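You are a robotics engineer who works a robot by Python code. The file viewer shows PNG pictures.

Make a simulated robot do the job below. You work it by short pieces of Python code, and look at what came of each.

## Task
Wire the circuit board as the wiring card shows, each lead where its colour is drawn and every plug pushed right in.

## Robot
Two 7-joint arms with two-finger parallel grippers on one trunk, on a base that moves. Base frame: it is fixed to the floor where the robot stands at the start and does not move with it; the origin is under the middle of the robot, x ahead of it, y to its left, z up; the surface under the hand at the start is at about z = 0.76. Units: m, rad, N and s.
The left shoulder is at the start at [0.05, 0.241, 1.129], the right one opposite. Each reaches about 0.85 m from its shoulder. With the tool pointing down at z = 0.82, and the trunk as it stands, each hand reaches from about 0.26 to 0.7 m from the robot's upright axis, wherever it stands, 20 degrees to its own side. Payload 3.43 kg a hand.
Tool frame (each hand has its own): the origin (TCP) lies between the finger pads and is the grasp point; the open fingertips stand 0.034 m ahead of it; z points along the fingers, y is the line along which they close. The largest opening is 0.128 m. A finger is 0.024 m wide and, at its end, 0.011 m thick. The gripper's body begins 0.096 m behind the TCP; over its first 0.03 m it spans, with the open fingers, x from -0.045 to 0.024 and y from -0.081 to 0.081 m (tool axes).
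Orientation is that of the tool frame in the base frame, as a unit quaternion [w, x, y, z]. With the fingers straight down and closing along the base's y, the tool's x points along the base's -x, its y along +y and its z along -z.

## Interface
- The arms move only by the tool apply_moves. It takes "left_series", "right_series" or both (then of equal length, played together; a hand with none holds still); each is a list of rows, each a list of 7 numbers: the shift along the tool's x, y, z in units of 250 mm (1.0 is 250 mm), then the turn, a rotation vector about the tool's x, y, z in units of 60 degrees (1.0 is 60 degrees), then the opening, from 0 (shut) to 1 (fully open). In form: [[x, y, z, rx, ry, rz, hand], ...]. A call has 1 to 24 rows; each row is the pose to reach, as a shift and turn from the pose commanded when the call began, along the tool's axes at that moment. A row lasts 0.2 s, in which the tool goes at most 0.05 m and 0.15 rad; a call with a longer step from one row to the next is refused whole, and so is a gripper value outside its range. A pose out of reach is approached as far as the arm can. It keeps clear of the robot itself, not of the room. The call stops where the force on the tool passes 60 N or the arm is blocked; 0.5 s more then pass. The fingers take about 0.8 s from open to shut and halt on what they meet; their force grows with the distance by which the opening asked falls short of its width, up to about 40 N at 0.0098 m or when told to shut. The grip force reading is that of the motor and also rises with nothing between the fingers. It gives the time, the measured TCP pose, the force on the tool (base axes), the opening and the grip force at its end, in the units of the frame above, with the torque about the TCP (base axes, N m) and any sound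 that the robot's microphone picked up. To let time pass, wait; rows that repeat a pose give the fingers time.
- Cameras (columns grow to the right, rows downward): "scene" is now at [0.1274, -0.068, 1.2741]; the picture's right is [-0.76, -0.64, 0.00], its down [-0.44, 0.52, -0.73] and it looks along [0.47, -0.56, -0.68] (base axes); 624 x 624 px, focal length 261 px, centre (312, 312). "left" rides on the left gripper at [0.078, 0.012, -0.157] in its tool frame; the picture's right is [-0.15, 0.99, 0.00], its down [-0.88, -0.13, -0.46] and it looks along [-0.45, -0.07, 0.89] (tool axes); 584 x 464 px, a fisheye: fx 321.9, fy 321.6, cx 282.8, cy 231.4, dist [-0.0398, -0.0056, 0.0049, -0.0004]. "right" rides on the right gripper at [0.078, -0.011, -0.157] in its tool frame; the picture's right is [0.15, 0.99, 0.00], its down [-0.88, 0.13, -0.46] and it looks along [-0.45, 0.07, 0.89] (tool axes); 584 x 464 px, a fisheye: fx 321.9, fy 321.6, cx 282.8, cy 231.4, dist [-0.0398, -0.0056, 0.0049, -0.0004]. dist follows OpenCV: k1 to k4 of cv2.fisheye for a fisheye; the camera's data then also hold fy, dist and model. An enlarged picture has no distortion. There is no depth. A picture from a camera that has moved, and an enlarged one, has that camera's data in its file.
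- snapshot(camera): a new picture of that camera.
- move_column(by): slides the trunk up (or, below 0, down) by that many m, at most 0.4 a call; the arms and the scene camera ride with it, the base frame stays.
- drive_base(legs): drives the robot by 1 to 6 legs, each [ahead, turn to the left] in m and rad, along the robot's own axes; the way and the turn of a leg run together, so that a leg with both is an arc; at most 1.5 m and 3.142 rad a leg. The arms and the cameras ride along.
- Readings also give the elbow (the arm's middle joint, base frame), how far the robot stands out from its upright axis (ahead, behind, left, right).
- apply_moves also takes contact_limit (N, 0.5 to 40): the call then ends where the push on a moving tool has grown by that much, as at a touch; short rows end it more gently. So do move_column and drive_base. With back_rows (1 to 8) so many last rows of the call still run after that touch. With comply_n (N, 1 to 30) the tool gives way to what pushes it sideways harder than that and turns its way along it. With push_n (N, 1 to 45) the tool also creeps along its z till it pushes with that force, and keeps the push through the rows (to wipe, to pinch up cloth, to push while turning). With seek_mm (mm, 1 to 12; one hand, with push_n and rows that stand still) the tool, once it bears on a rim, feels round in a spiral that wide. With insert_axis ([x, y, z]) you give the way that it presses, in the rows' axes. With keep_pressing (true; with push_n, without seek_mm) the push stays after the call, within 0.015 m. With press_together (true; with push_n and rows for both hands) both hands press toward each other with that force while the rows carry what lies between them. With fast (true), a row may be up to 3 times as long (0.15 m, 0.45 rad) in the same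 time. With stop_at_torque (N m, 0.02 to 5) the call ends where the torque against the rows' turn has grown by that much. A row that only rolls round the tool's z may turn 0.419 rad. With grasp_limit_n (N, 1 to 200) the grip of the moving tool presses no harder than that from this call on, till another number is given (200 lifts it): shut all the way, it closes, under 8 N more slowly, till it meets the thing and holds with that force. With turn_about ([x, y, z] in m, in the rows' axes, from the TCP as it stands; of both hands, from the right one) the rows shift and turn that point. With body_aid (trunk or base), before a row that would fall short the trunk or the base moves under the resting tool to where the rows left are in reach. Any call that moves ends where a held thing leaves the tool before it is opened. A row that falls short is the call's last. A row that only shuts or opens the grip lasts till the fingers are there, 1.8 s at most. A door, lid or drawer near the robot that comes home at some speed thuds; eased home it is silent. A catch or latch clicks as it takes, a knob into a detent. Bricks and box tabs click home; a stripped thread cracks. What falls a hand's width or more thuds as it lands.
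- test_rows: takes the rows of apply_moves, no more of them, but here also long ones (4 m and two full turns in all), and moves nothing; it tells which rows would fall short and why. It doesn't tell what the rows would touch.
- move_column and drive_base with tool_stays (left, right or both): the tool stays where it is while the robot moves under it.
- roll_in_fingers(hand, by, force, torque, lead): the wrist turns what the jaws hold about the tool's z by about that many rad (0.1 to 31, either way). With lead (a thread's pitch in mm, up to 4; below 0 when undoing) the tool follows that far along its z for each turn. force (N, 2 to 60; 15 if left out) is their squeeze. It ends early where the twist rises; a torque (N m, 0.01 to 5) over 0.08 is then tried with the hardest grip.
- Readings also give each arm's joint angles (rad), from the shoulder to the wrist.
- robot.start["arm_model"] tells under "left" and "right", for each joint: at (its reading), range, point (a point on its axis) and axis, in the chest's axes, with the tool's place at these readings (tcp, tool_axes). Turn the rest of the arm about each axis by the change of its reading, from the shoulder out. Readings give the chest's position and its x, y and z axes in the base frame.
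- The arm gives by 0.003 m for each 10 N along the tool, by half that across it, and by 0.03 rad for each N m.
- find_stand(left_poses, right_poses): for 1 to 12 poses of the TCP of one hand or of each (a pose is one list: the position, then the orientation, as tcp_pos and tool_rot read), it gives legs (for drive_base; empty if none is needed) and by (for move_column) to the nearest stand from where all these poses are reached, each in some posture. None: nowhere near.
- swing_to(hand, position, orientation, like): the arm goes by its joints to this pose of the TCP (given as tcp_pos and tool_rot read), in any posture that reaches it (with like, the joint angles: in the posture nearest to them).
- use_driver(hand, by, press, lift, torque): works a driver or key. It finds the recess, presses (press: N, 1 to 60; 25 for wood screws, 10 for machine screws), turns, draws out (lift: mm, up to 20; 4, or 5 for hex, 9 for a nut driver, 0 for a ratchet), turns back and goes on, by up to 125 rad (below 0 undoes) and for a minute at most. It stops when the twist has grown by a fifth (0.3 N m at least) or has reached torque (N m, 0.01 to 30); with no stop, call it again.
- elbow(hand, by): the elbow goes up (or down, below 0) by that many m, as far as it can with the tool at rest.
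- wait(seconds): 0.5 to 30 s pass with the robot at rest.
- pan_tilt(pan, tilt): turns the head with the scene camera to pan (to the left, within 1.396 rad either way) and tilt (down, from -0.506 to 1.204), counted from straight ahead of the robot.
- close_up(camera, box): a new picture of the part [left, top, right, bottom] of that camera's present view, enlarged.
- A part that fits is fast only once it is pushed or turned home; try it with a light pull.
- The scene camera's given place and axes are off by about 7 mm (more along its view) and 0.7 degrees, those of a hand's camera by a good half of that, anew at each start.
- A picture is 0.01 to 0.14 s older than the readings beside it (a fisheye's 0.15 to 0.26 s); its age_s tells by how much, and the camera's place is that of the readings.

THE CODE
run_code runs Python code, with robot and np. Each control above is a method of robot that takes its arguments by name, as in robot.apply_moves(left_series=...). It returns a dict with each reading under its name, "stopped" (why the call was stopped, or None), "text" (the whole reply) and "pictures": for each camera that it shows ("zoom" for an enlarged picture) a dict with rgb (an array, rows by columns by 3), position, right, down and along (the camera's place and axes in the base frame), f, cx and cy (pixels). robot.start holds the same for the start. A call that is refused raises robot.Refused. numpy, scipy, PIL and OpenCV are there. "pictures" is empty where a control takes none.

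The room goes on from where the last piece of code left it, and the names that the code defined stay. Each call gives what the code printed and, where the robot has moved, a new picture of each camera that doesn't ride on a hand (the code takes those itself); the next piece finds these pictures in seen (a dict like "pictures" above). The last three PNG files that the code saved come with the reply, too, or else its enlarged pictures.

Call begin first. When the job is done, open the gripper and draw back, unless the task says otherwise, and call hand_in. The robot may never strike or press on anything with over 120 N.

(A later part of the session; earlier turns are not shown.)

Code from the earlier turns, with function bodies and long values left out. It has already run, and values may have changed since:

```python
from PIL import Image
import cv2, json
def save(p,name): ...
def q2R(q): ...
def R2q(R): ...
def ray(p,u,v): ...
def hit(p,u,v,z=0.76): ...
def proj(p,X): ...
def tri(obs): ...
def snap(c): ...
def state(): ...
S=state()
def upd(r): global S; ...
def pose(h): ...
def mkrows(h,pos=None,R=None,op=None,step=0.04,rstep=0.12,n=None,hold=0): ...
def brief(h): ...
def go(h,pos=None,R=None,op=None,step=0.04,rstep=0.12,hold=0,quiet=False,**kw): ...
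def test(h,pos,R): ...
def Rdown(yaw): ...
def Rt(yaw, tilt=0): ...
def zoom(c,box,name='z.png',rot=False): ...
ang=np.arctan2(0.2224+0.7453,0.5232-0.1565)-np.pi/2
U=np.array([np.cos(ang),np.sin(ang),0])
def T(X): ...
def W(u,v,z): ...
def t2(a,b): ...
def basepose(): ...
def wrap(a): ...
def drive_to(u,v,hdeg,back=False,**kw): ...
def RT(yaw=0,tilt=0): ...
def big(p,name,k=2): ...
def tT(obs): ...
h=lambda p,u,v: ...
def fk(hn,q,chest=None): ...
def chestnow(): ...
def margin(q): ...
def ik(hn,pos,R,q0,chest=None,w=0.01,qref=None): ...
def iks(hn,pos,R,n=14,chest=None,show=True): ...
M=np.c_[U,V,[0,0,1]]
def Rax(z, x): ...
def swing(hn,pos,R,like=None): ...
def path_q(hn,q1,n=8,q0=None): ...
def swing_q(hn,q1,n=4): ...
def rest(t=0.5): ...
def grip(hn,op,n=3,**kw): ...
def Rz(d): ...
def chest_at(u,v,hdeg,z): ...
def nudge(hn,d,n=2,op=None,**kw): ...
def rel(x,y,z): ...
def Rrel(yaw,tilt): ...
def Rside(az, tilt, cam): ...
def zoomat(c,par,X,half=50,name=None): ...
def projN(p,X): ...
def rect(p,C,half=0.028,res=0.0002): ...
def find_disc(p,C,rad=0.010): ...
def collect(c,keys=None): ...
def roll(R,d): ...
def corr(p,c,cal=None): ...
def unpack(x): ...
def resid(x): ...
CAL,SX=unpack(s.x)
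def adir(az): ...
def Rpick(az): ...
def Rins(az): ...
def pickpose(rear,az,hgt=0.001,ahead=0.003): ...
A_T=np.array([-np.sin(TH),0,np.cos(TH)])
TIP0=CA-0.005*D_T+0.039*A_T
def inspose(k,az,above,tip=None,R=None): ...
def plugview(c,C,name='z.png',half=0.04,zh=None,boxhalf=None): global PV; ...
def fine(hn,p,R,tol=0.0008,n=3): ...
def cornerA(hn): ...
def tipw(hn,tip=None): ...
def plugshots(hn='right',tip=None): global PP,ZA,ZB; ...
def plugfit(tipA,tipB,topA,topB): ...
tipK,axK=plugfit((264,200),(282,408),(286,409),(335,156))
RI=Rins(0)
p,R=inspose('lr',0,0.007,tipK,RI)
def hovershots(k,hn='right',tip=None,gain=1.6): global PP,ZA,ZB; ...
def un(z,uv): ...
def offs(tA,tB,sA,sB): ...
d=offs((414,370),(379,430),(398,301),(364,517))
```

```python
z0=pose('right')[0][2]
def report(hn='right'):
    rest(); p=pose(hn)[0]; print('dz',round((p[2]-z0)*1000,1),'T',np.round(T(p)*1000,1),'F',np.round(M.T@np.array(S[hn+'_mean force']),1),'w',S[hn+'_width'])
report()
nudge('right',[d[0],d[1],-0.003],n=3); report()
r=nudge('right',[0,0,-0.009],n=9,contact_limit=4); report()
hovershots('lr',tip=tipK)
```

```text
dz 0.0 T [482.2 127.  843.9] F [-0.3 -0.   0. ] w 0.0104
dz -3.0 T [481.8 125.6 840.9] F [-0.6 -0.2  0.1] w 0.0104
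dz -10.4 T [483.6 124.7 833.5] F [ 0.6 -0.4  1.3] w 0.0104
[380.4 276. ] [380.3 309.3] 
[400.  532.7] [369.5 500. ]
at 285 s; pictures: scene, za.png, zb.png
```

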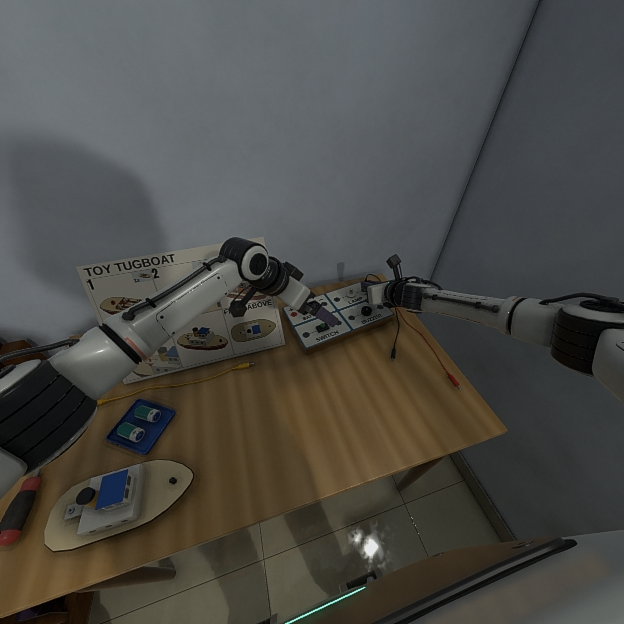

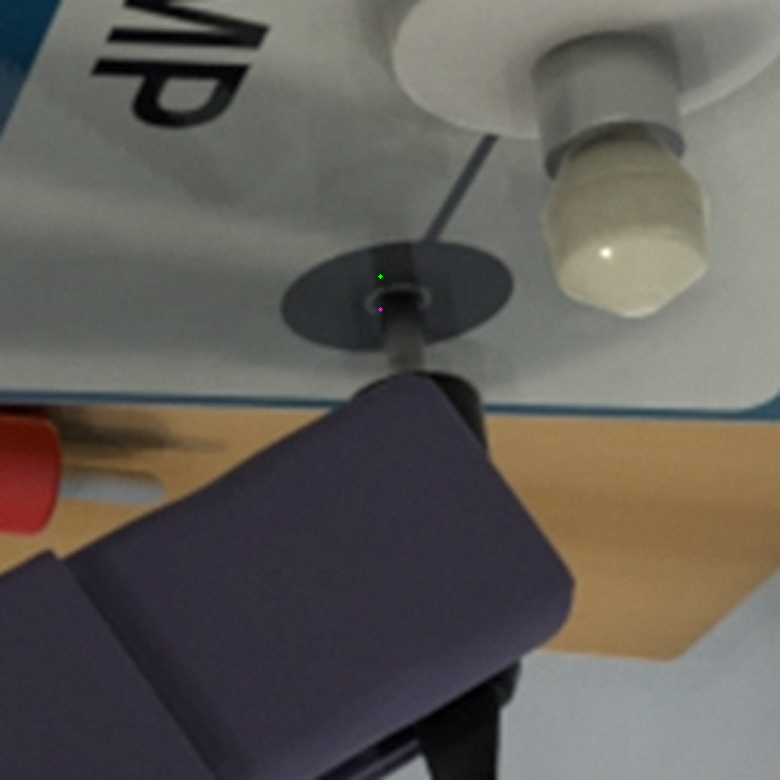

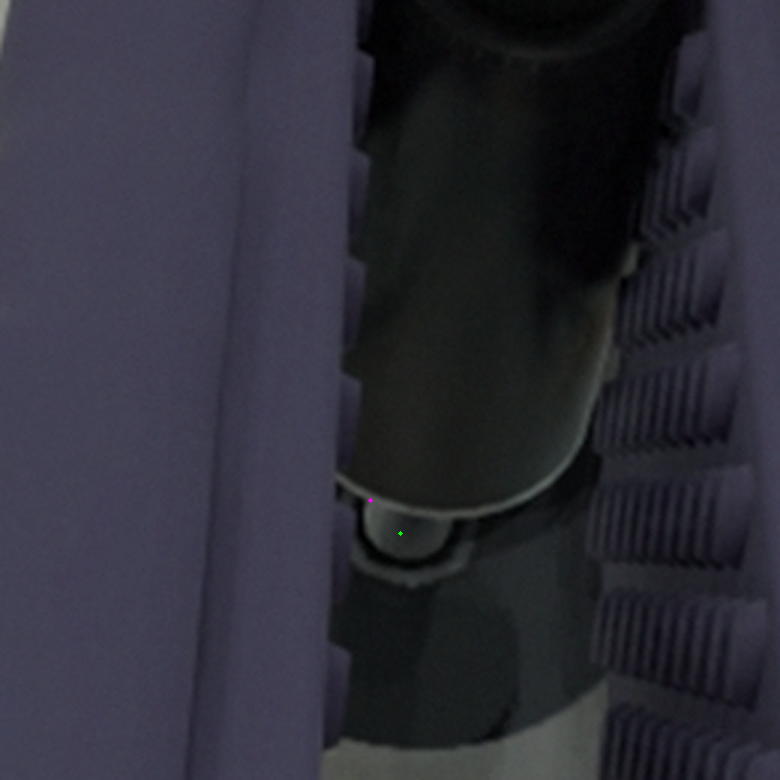

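```python
for i in range(5):
    r=nudge('right',[0,0,-0.003],n=3,contact_limit=14); report()
    if r['stopped'] or S['right_mean force'][2]>18: break
print(r['text'][-200:])
hovershots('lr',tip=tipK)
```

```text
dz -14.1 T [481.9 127.3 829.8] F [0.6 0.3 1.8] w 0.0104
dz -14.6 T [481.4 125.7 829.3] F [-1.3  0.1  4.4] w 0.0104
dz -17.0 T [481.5 126.5 826.9] F [-2.3 -0.4  6.7] w 0.0104
dz -19.4 T [482.4 126.  824.5] F [-2.2 -0.2  6.9] w 0.0104
dz -22.1 T [481.9 127.  821.8] F [-2.7 -0.1  7.8] w 0.0104
.748, 0.28, 0.296, 0.496]
chest position: [0.1142, -0.188, 1.2217]
chest axes: [[0.9388, -0.3445, 0.0014], [0.3445, 0.9388, -0.0005], [-0.0011, 0.001, 1.0]]
head pan, tilt: [-0.302, 0.799]
heard: snap
[361.9 150. ] [380.9 309.4] 
[309.8 721.4] [367.5 510.9]
at 295 s; pictures: scene, za.png, zb.png
```

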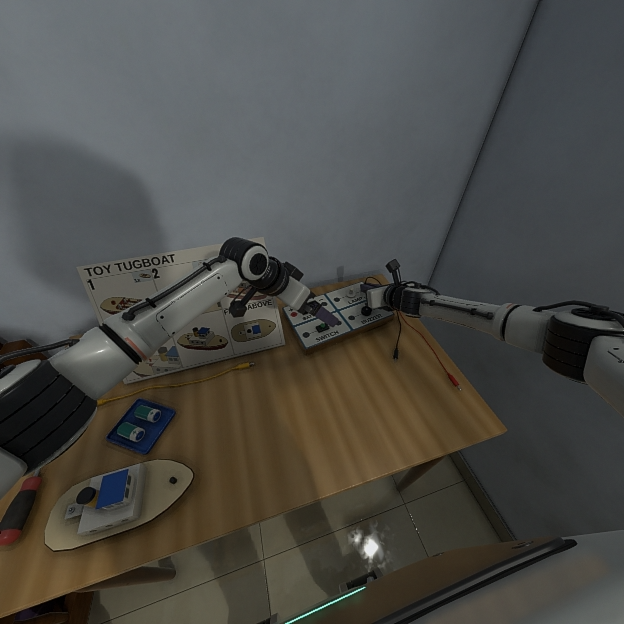

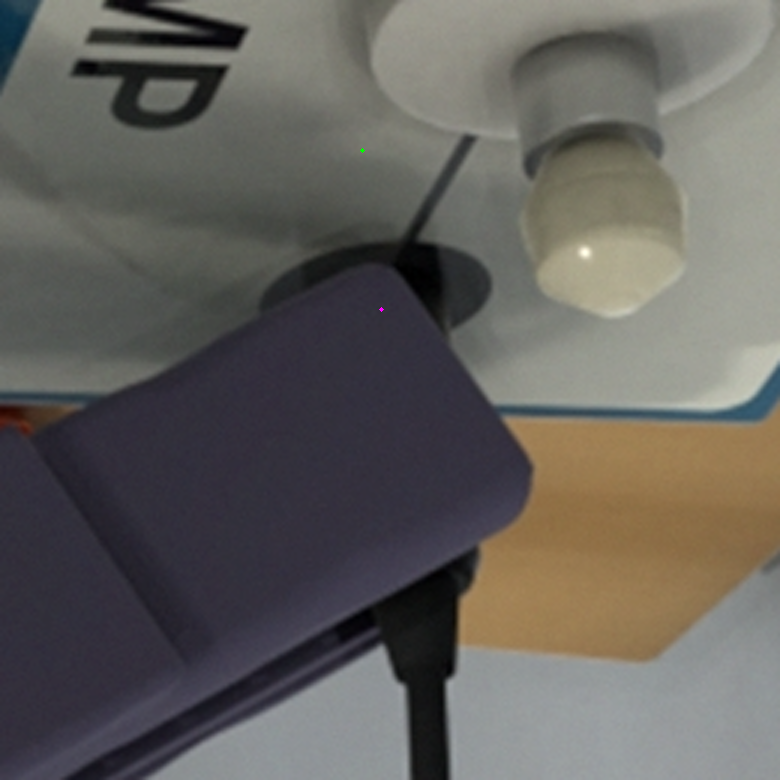

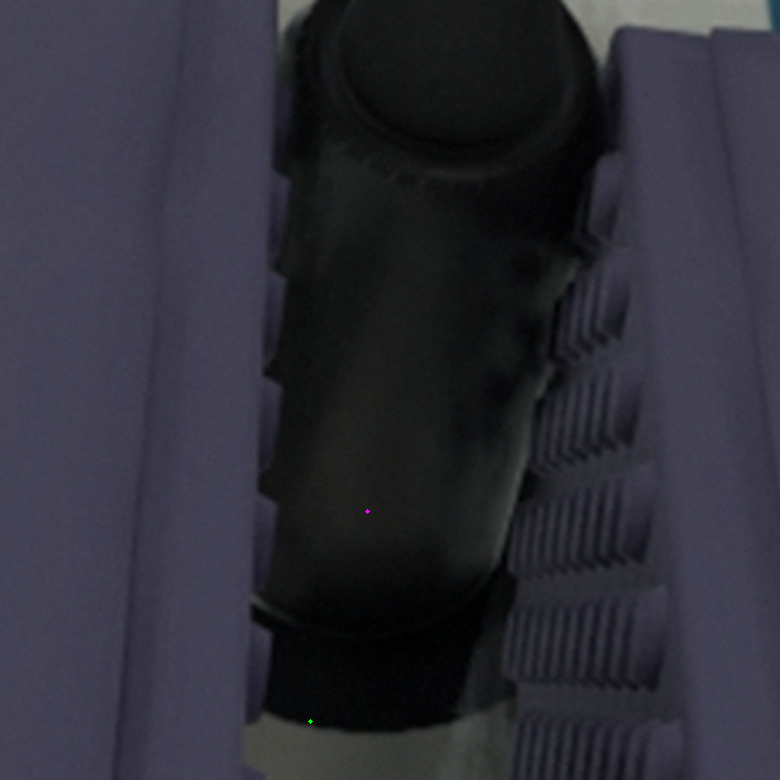

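```python
for i in range(2):
    r=nudge('right',[0,0,-0.002],n=2,contact_limit=10); report(); print([l for l in r['text'].split('\n') if 'heard' in l])
    if r['stopped'] or S['right_mean force'][2]>14: break
def release(hn='right'):
    nudge(hn,[0,0,0.002],n=1); report(hn)
    grip(hn,0.22)
    p,R=pose(hn); go(hn,p-0.05*R[:,2]+[0,0,0.01],step=0.012,quiet=True); rest()
release()
hovershots('lr',tip=tipK)
save(snap('right'),'r.png')
```

```text
dz -22.2 T [481.8 127.  821.7] F [-3.9 -0.5 10.1] w 0.0104
[]
dz -22.3 T [481.6 127.  821.6] F [-2.9 -0.7 12.2] w 0.0104
[]
dz -22.3 T [481.7 127.  821.6] F [-1.7 -0.7 10.7] w 0.0104
right pos [ 0.6523 -0.7971  0.8217] q [0.088, 0.857, -0.154, 0.484] F [0.0, -0.2, -0.4] w 0.0282 g 0.0 t 301.0
[-51.1 437.7] [380.9 311.1] 
[ 358.4 1056.4] [370.5 496.6]
at 304 s; pictures: scene, za.png, zb.png, r.png
```

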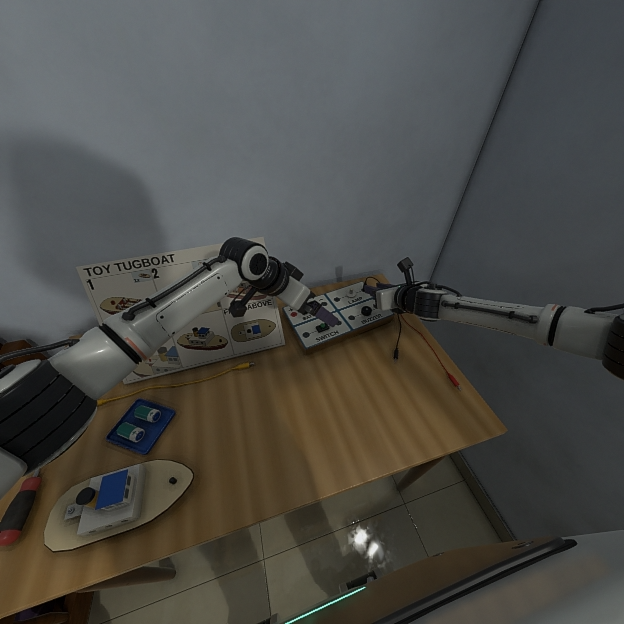

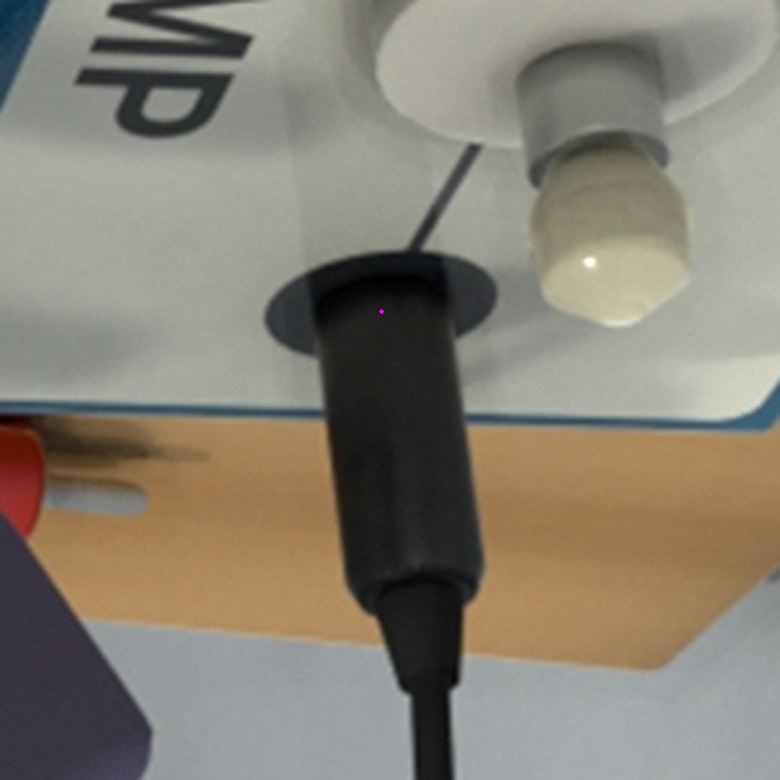

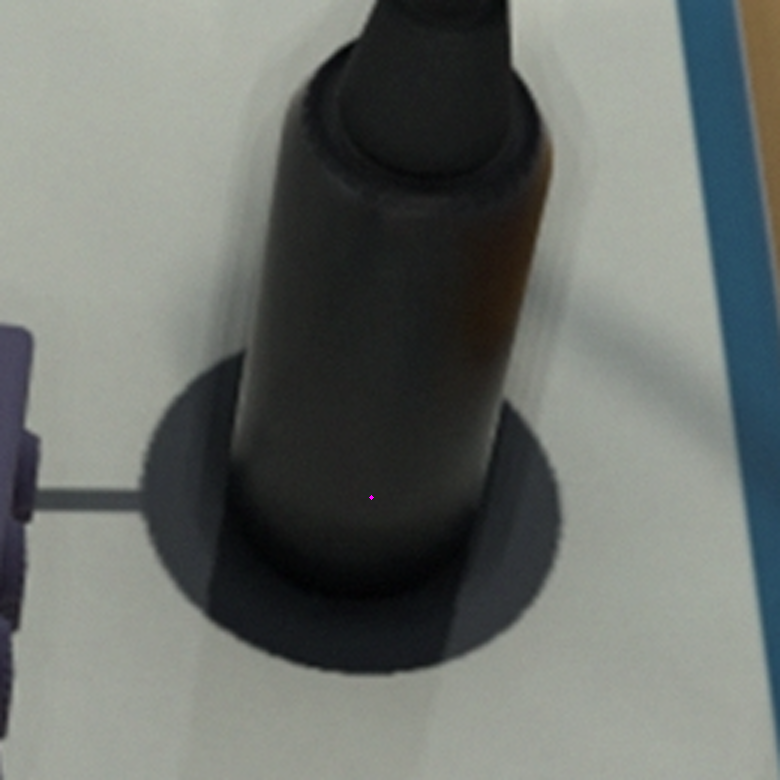

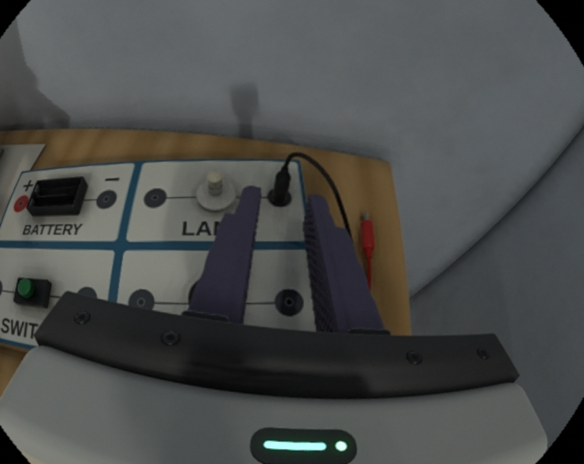

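```python
LHOME=(W(0.28,0.55,0.96),RT(-70,35))
go('left',*LHOME,quiet=True)
go('right',pose('right')[0]+[0,0,0.08],quiet=True)
X_=hit(snap('scene'),396,354,0.766); print(T(X_))
test('right',W(0.29,0.16,0.90),Rpick(170))
q=np.array(S['right_joint angles']); print(q)
for az in [160,180]:
    p,R=pickpose(X_,az,0.05); print(az); iks('right',p,R,n=8)
L5=snap('left'); save(L5,'l.png')
Z=plugview('left',X_,half=0.06)
```

```text
[0.2518 0.14   0.766 ]
right hand would fall short: row 6 (row 6: joint 7 at its end (1 is at the shoulder); short by 0.008 m and 0.087 rad; the last pose is in reach with the trunk moved by -0.1 m; with body_aid the robot looks for a place from which the rows are in reach)
[ 1.15   1.042 -1.513  1.492  0.389 -0.492 -1.946]
160
   [ 1.29  0.47 -1.71  0.36 -1.28  1.79  0.23] m 0.22 elbow [0.09 0.15 1.14]
   [ 1.31  0.12  1.81  0.36  1.4   1.81 -0.13] m 0.2 elbow [0.11 0.21 1.14]
   [ 1.25  0.47 -1.49  0.36  1.67 -1.82 -2.9 ] m 0.1 elbow [0.09 0.15 1.13]
   [ 1.28  0.12  1.64  0.36 -1.57 -1.84  3.  ] m 0.0 elbow [0.11 0.21 1.13]
180
   [ 1.32  0.01  1.8   0.44  1.23  1.75 -0.44] m 0.25 elbow [0.12 0.25 1.14]
   [ 1.32  0.43 -1.79  0.44 -1.37  1.78  0.01] m 0.22 elbow [0.1  0.16 1.14]
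   [ 1.27  0.    1.59  0.44 -1.7  -1.8   2.69] m 0.21 elbow [0.11 0.25 1.13]
   [ 1.21  0.01  1.3   0.44 -1.4  -1.87  2.69] m 0.14 elbow [0.11 0.25 1.12]
at 306 s; pictures: scene, l.png, z.png
```

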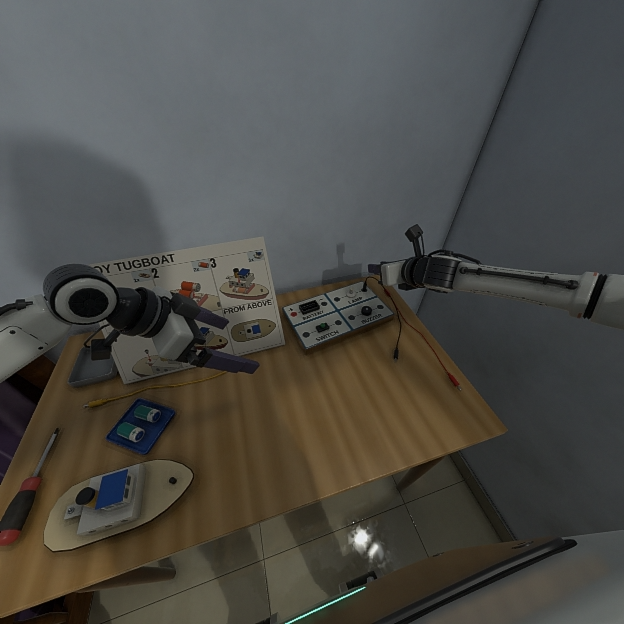

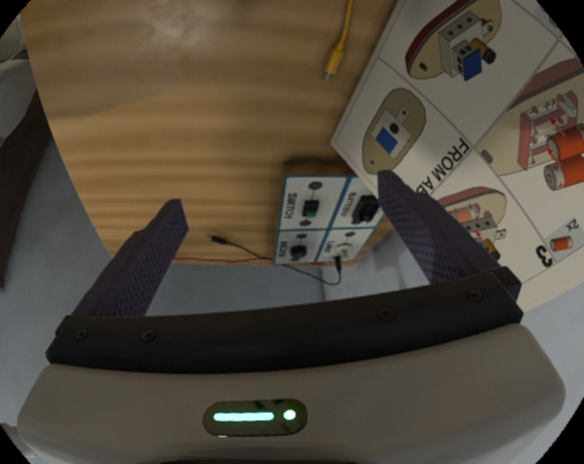

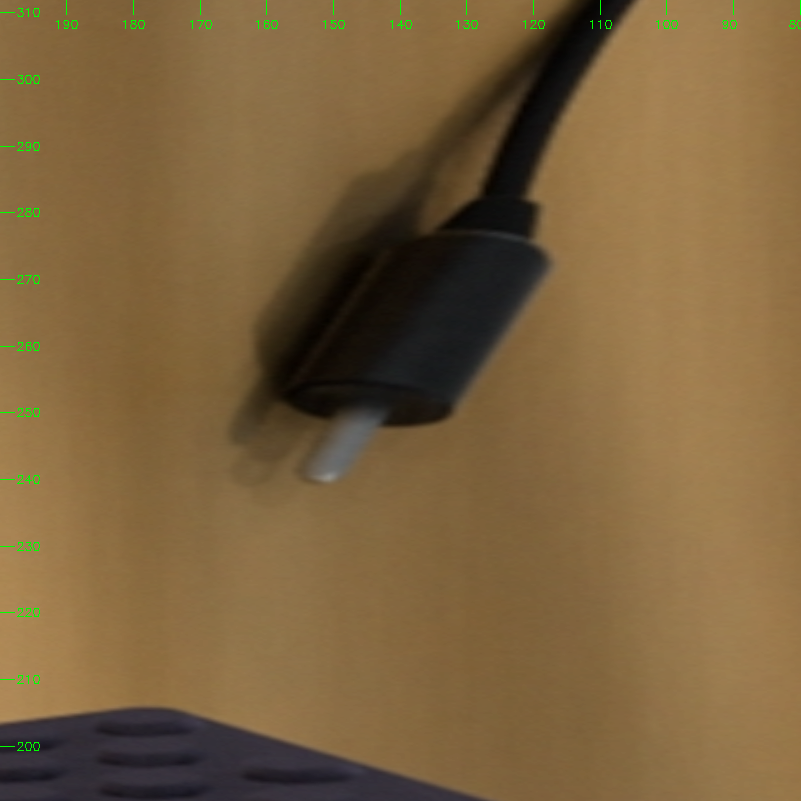

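```python
rear=W(0.274,0.131,0)
for (u,v,hd,cz) in [(-0.234,0.508,0,1.22),(-0.18,0.508,0,1.22),(-0.18,0.45,0,1.22),(-0.20,0.50,15,1.22),(-0.20,0.43,10,1.22)]:
    ch=chest_at(u,v,hd,cz)
    p,R=pickpose(rear,148,0.0); q,e=ik('right',p,R,np.array([1.0,0.5,-1.0,0.8,1.2,-1.7,-2.3]),chest=ch)
    p,R=pickpose(rear,148,0.07); q2,e2=ik('right',p,R,q,chest=ch)
    p,R=inspose('sl',0,0); q3,e3=ik('right',p,R,np.array([0.6,0.5,-1.1,1.7,-0.2,-1.05,-1.86]),chest=ch)
    print(u,v,hd,np.round(q,2),round(e,3),np.round(q2,2),round(e2,3),np.round(q3,2))
```

```text
-0.234 0.508 0 [ 1.17  0.38 -1.09  0.13  1.35 -1.73 -2.87] 0.262 [ 1.28  0.4  -1.18  0.13  1.42 -1.86 -2.86] 0.097 [ 0.72  0.58 -1.31  1.7  -0.16 -1.07 -1.71]
-0.18 0.508 0 [ 1.12  0.62 -1.43  0.56  1.73 -1.7  -2.69] 0.0 [ 1.28  0.77 -1.56  0.83  1.86 -1.74 -2.54] 0.0 [ 0.57  0.63 -1.24  1.88 -0.26 -1.16 -1.73]
-0.18 0.45 0 [ 1.12  0.63 -1.46  0.77  1.78 -1.64 -2.49] 0.0 [ 1.27  0.75 -1.56  0.98  1.89 -1.69 -2.37] 0.0 [ 0.57  0.46 -1.25  1.8  -0.3  -1.25 -1.77]
-0.2 0.5 15 [ 0.91  1.05 -1.29  0.89  1.83 -1.61 -2.58] 0.0 [ 1.1   1.19 -1.42  1.08  1.9  -1.68 -2.48] 0.0 [ 0.31  0.84 -0.99  2.01 -0.31 -1.22 -1.65]
-0.2 0.43 10 [ 1.03  0.88 -1.38  0.96  1.82 -1.58 -2.4 ] 0.0 [ 1.2   0.99 -1.49  1.14  1.91 -1.65 -2.3 ] 0.0 [ 0.45  0.53 -1.09  1.85 -0.35 -1.3  -1.77]
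at 306 s; pictures: none, as the robot has not moved
```

```python
go('right',W(0.30,0.10,0.98),Rins(0),quiet=True)
upd(robot.drive_base(legs=[[0.035,0],[0,float(np.radians(12))]])); print(T(basepose()[0]),np.degrees(basepose()[1]-ang))
go('left',W(0.25,0.58,0.97),RT(-60,35),quiet=True)
p,R=pickpose(rear,148,0.09)
test('right',p,R)
go('right',p,R,op=0.3); rest(); print(S['right_joint angles'])
save(snap('right'),'r.png')
Z=plugview('right',rear+adir(148)*0.015+[0,0,0.766])
```

```text
[-0.2024  0.5067  0.    ] 12.674984917721728
every row is in reach
right pos [ 0.4614 -0.7247  0.8848] q [-0.125, 0.861, -0.427, -0.247] F [0.0, 0.8, -0.2] w 0.0384 g 0.0 t 314.1
[1.138, 1.129, -1.391, 1.03, 1.869, -1.74, -2.492]
at 315 s; pictures: scene, r.png, z.png
```

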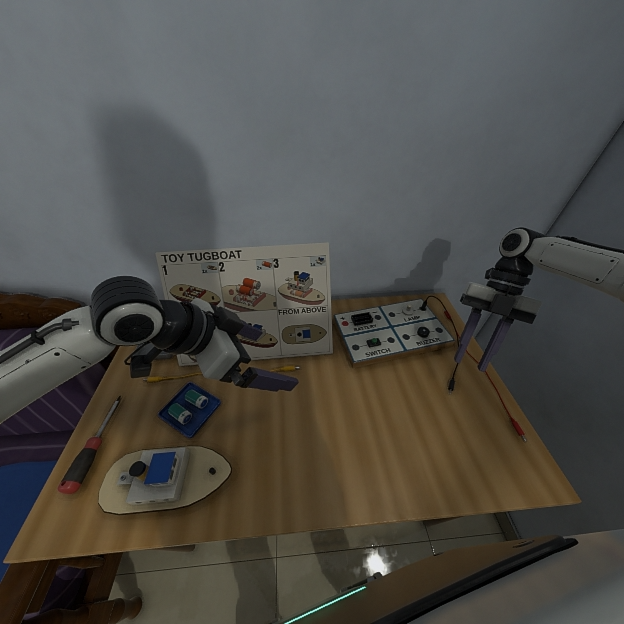

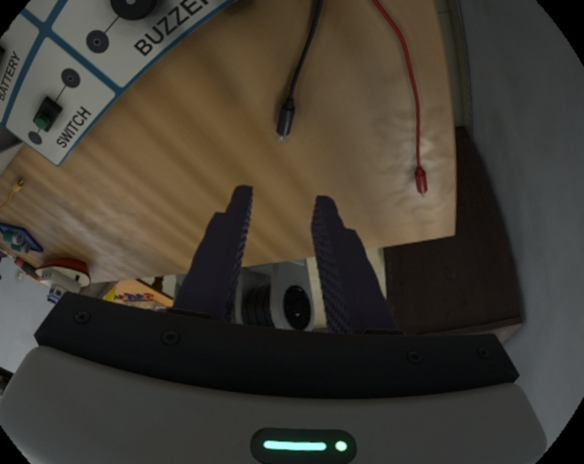

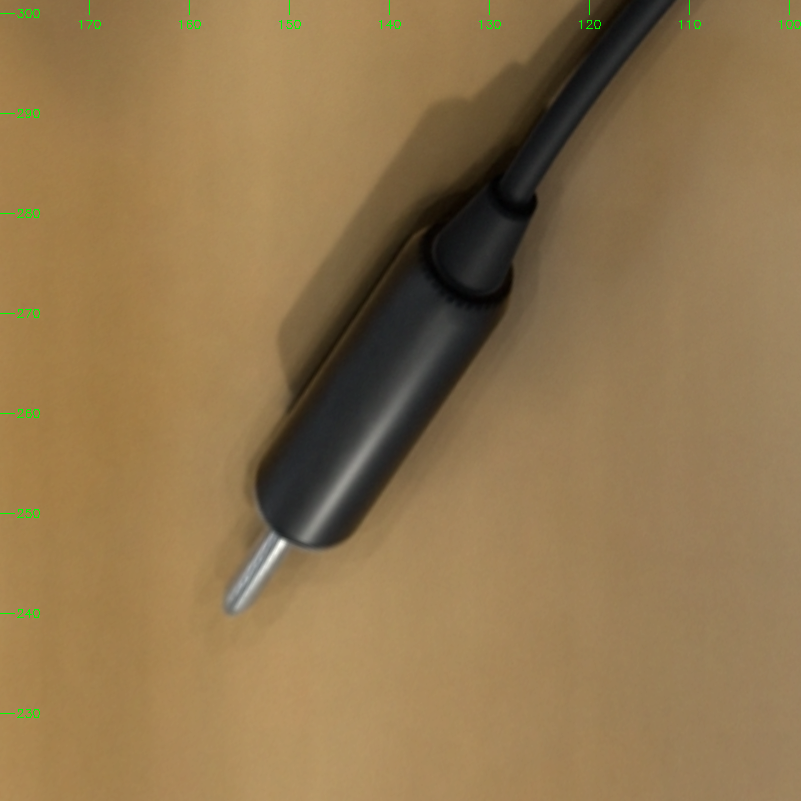

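```python
def fromPV(tip_px,rear_px):
    t=PV[tip_px[1],tip_px[0]]; r=PV[rear_px[1],rear_px[0]]; dd=M.T@(t-r); az=np.degrees(np.arctan2(dd[1],dd[0]))
    print('rear',T(r),'az',round(az,1),'len',round(np.linalg.norm(dd),4)); return t-0.0425*adir(az),az
def pickdown(hn,rear,az):
    p,R=pickpose(rear,az,0.016)
    go(hn,p,R,op=0.24,step=0.02,quiet=True); rest()
    p,R=pickpose(rear,az,-0.004)
    go(hn,p,R,step=0.002,contact_limit=3,quiet=True); rest(); print(cornerA(hn),S[hn+'_mean force'],S[hn+'_joint angles'])
    if S[hn+'_mean force'][2]>1.5: nudge(hn,[0,0,0.0006],n=1); rest(); print(S[hn+'_mean force'])
    gripshot(hn,'z.png')
def gripshot(hn,name):
    z=zoomat(hn,snap(hn),pose(hn)[0]+pose(hn)[1]@np.array([-0.005,0,0.04]),49)
    Image.fromarray(np.clip(z['rgb'].astype(np.float32)*1.6,0,255).astype(np.uint8)).save(name)
rear,az=fromPV((230,612),(470,258))
pickdown('right',rear,az)
grip('right',0.0)
p,R=pose('right'); go('right',p+[0,0,0.04]+0.02*U,step=0.012); rest(); gripshot('right','z2.png')
```

```text
rear [0.2755 0.1319 0.766 ] az 145.9 len 0.0428
STOPPED: stopped in row 11 (right hand): the force on the tool changed by as much as was asked; the commanded pose now lies on the row's line, as far along as the tool got
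[0.2713 0.1336 0.7595] [0.58, 0.09, -0.22] [0.979, 0.976, -1.381, 0.794, 1.859, -1.602, -2.602]
right pos [ 0.4626 -0.7225  0.7948] q [-0.126, 0.855, -0.442, -0.241] F [-0.3, 0.1, -0.1] w 0.0103 g 39.9 t 321.2
right pos [ 0.4813 -0.7299  0.8365] q [-0.126, 0.855, -0.442, -0.241] F [-0.4, 0.7, 0.4] w 0.0103 g 40.0 t 322.5
at 323 s; pictures: scene, z.png, z2.png
```

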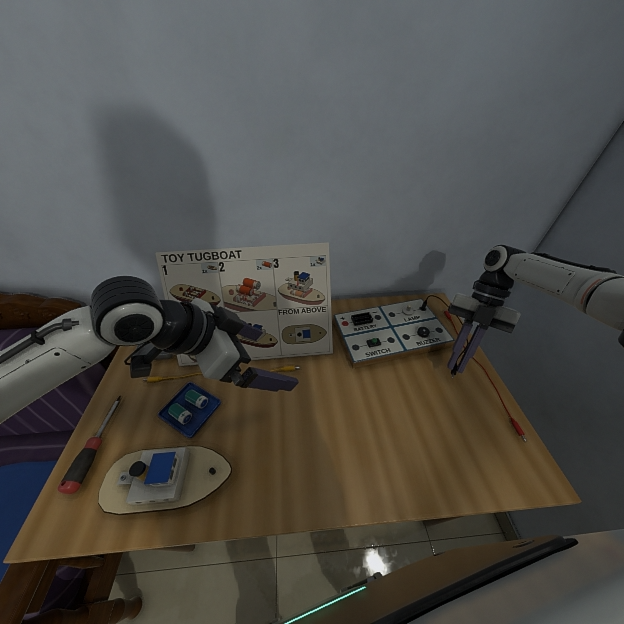

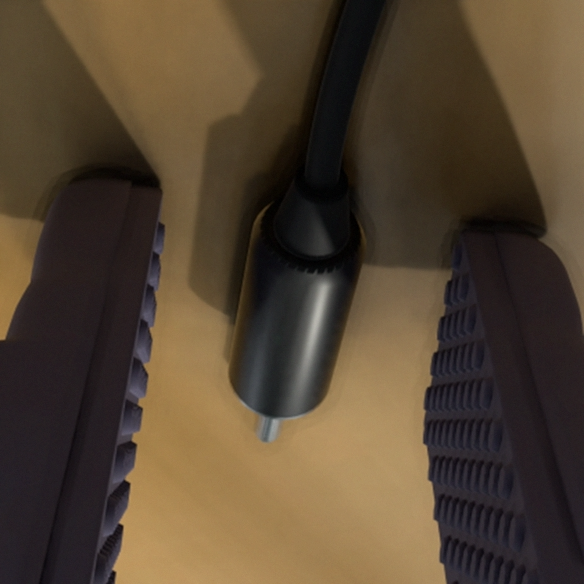

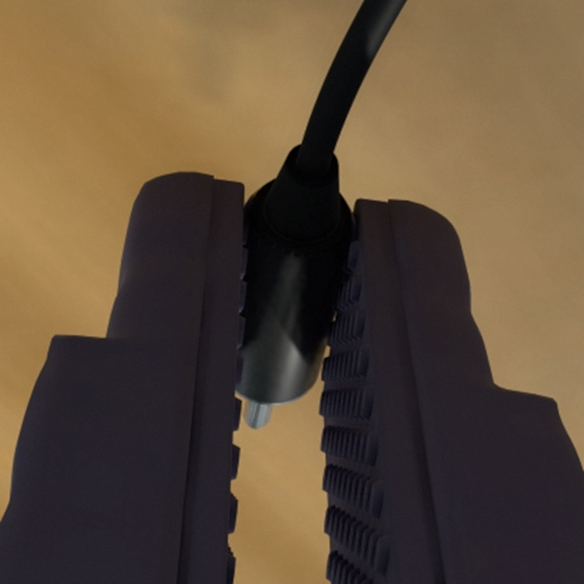

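```python
go('right',W(0.33,0.14,0.89),step=0.015,quiet=True)
test('right',W(0.37,0.19,0.93),Rins(0))
go('right',W(0.37,0.19,0.93),Rins(0),step=0.02,rstep=0.09); print(S['right_joint angles'])
p,R=inspose('bm',0,0.09,tipK,RI); go('right',p,R,step=0.015,quiet=True); rest()
go('left',W(0.33,0.47,0.93),RT(-55,35)); rest(); print(S['left_joint angles'])
save(snap('right'),'r.png'); save(snap('left'),'l.png')
```

```text
every row is in reach
right pos [ 0.5694 -0.6989  0.9274] q [0.085, 0.86, -0.158, 0.477] F [-0.5, 0.0, 0.3] w 0.0103 g 40.2 t 328.4
[0.841, 1.496, -1.464, 2.119, -0.075, -0.805, -1.395]
left pos [ 0.6301 -0.4232  0.9306] q [0.237, 0.585, 0.753, -0.184] F [-0.6, -0.4, 0.6] w 0.128 g 0.0 t 332.5
[1.108, 0.077, -1.285, 1.375, 1.052, -1.091, 0.023]
at 333 s; pictures: scene, r.png, l.png
```

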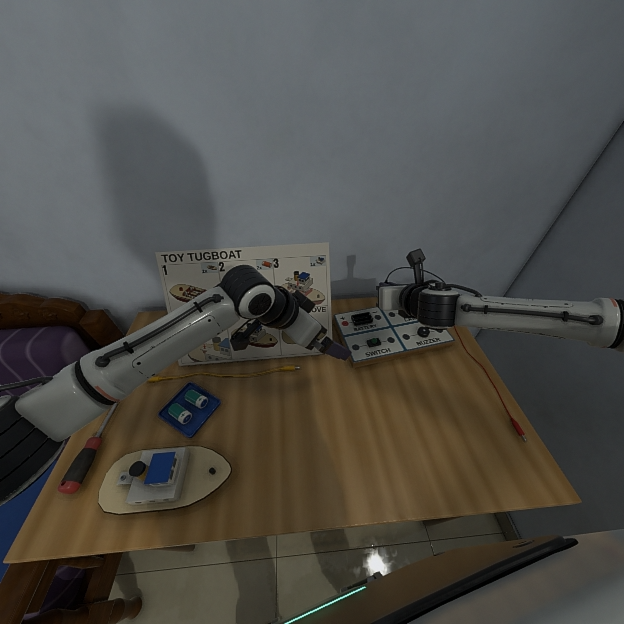

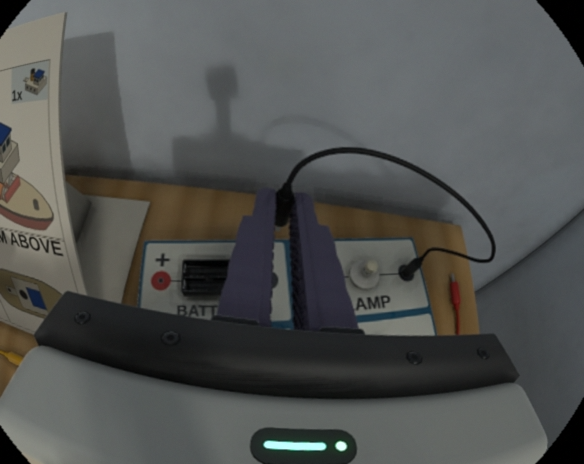

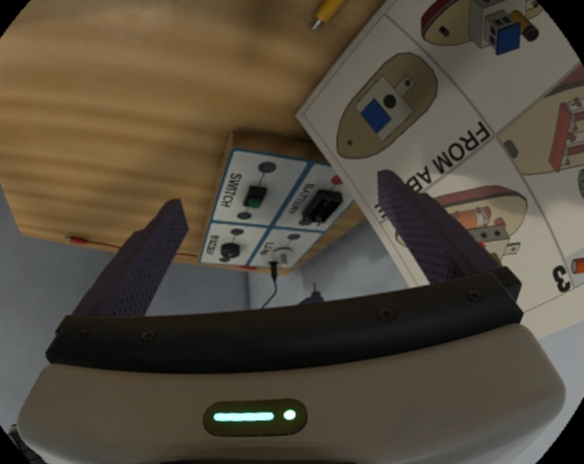

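```python
tipK=np.array([-0.0241,0.0010,0.0497])
RI=Rins(12)
go('left',W(0.33,0.48,0.96),RT(-55,25),quiet=True)
def hover(k,RI,hn='right'):
    global z0
    p,R=inspose(k,0,0.04,tipK,RI); go(hn,p,R,step=0.015,quiet=True); rest()
    p,R=inspose(k,0,0.006,tipK,RI); go(hn,p,R,step=0.005,contact_limit=3,quiet=True); rest(); print(S[hn+'_joint angles'])
    z0=pose(hn)[0][2]; hovershots(k,hn,tipK)
hover('bm',RI)
```

```text
[0.84, 1.098, -1.461, 1.634, -0.147, -0.543, -1.485]
[387.8 383.8] [382.5 316.5] 
[402.7 411.5] [370.4 492.3]
at 339 s; pictures: scene, za.png, zb.png
```

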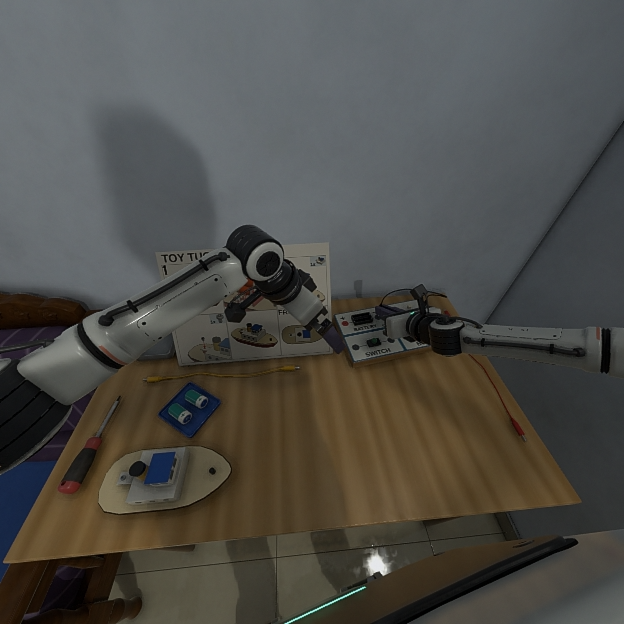

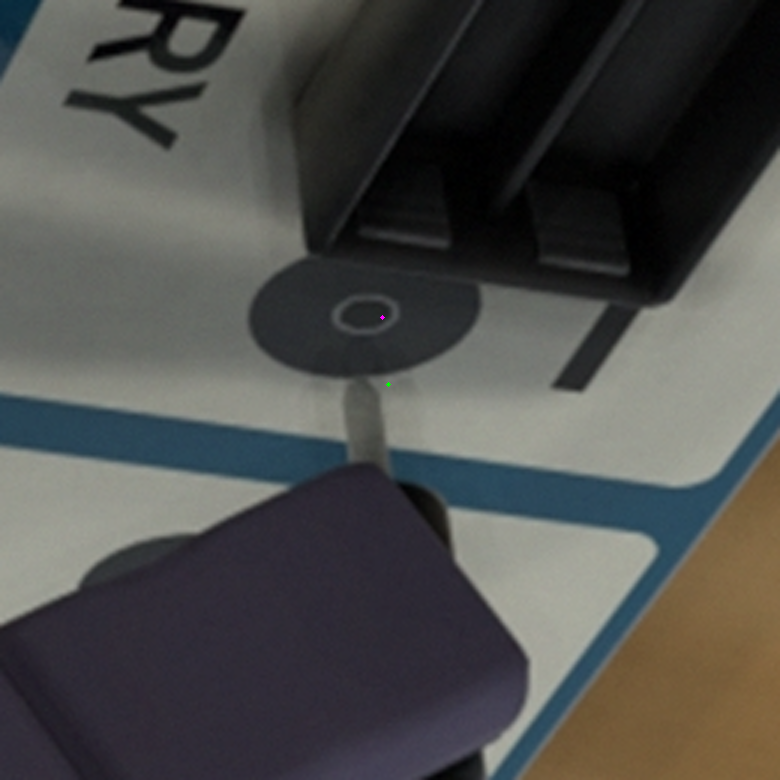

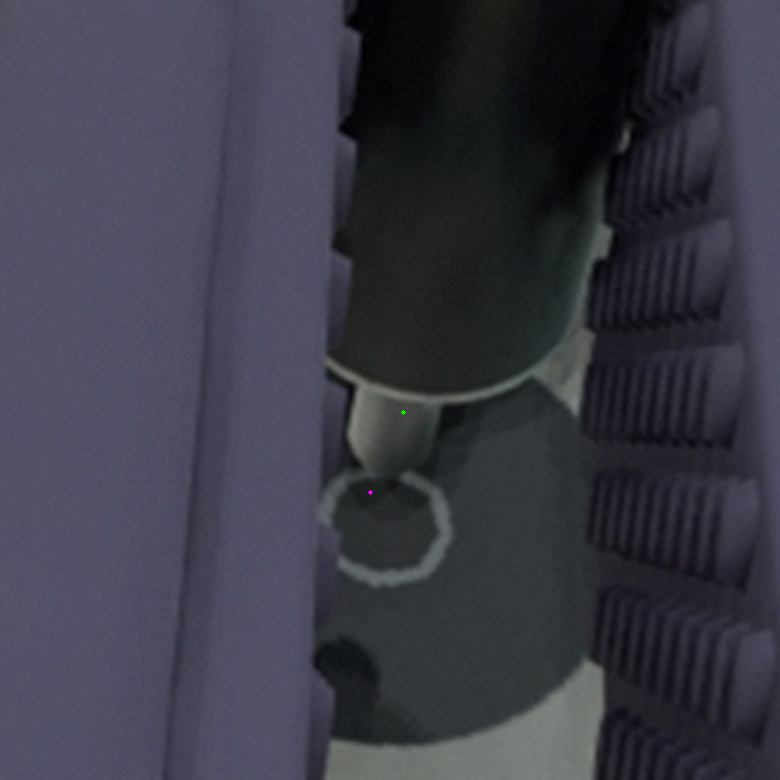

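```python
d=offs((360,378),(386,467),(366,314),(385,527))
def enter(k,d,hn='right'):
    nudge(hn,[d[0],d[1],d[2]+0.003],n=3); report(hn)
    nudge(hn,[0,0,-0.008],n=8,contact_limit=4); report(hn)
    hovershots(k,hn,tipK)
enter('bm',d)
```

```text
socket-tip (u,v,z) mm [ 1.68 -0.26 -7.42] res [array([-0.1, -0. ]), array([-0.,  0.])] [array([-0.1,  0. ]), array([-0. ,  0.1])] socket [0.4864 0.273  0.7911] tip tool [-0.0255  0.0005  0.0474]
dz -4.8 T [461.8 269.4 840.5] F [ 0.4 -0.   0. ] w 0.0103
dz -12.6 T [459.6 268.2 832.7] F [-0.5 -1.2  1.3] w 0.0103
[380.  269.3] [380.3 315.4] 
[379.5 556. ] [368.3 498.7]
at 342 s; pictures: scene, za.png, zb.png
```

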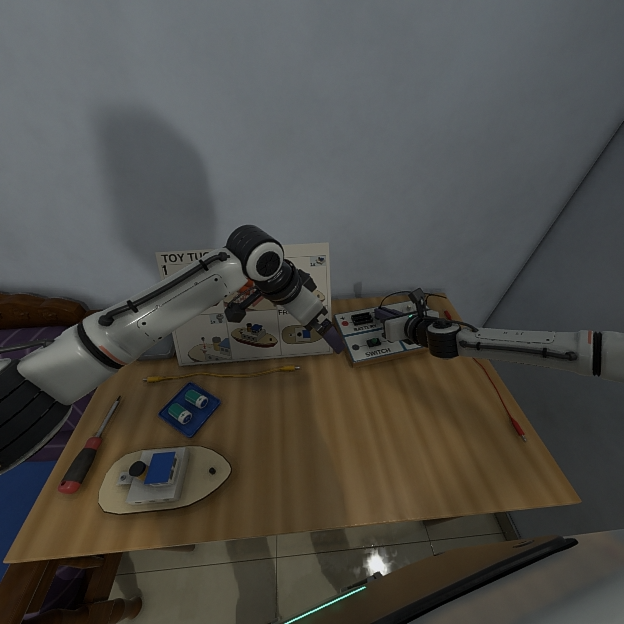

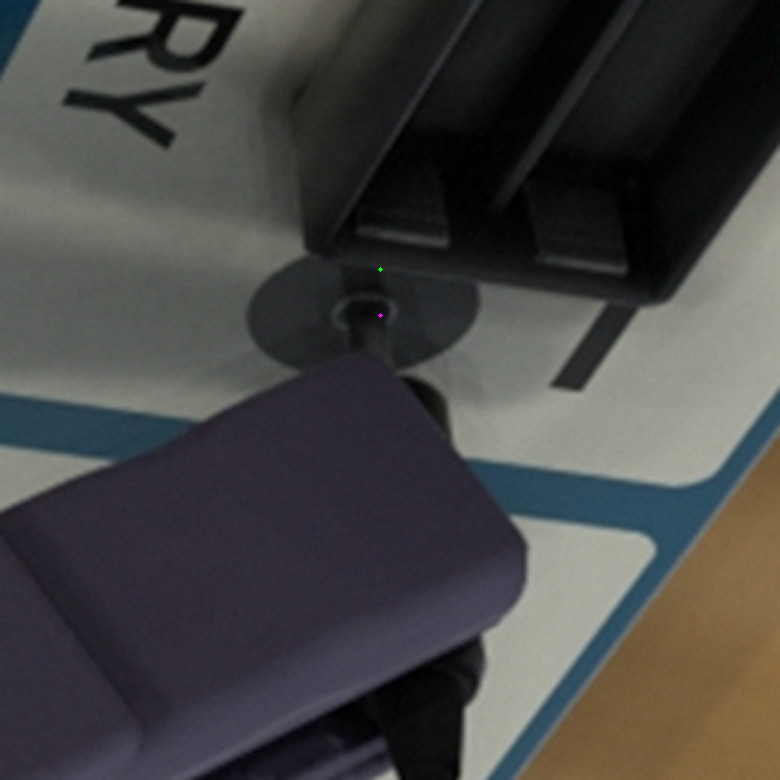

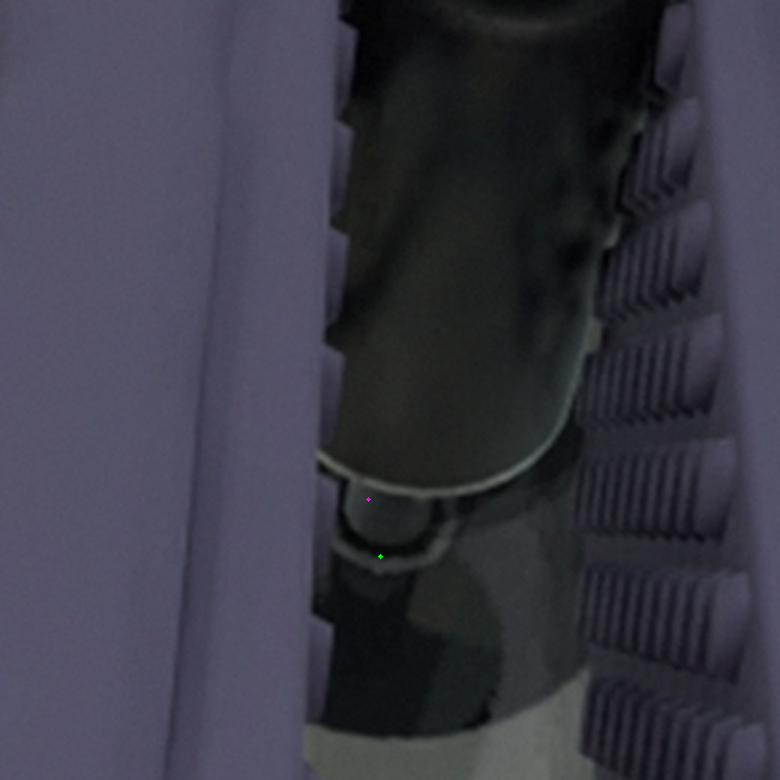

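```python
def heard(r): return [l for l in r['text'].split('\n') if 'heard' in l]
def push(hn='right',fmax=12.5):
    snapd=False
    for i in range(8):
        r=nudge(hn,[0,0,-0.003],n=3,contact_limit=14); hh=heard(r); report(hn); hh+=heard(S)
        if hh: print(hh); snapd=True
        if r['stopped'] or S[hn+'_mean force'][2]>(fmax if snapd else 16): break
    return snapd
def release(hn='right',op=0.14):
    nudge(hn,[0,0,0.004],n=2); report(hn)
    grip(hn,op)
    p,R=pose(hn); go(hn,p-0.045*R[:,2]+[0,0,0.012],step=0.008,quiet=True,contact_limit=4); rest()
ok=push()
if ok: release()
hovershots('bm',tip=tipK); save(snap('right'),'r.png')
```

```text
dz -15.4 T [460.7 267.4 829.9] F [ 0.7 -0.3  1.7] w 0.0103
dz -16.9 T [459.6 267.6 828.4] F [-0.3 -0.5  3.7] w 0.0103
dz -18.9 T [459.6 267.4 826.4] F [-1.7 -2.2  6.1] w 0.0103
dz -21.2 T [458.2 268.4 824.1] F [-1.7 -2.1  5.3] w 0.0103
['heard: snap']
dz -23.1 T [460.2 267.4 822.2] F [-2.3 -2.3  8. ] w 0.0103
dz -23.3 T [460.1 267.5 822. ] F [-4.5 -2.7 13.2] w 0.0103
dz -23.1 T [460.3 267.5 822.2] F [-2.  -1.8  6.8] w 0.0103
right pos [ 0.682  -0.6579  0.8222] q [0.04, 0.869, -0.068, 0.489] F [-0.6, 0.5, -0.3] w 0.0184 g 0.1 t 354.7
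[  5.9 422.5] [381.3 316.6] 
[346.8 942.7] [372.2 494.5]
at 358 s; pictures: scene, za.png, zb.png, r.png
```

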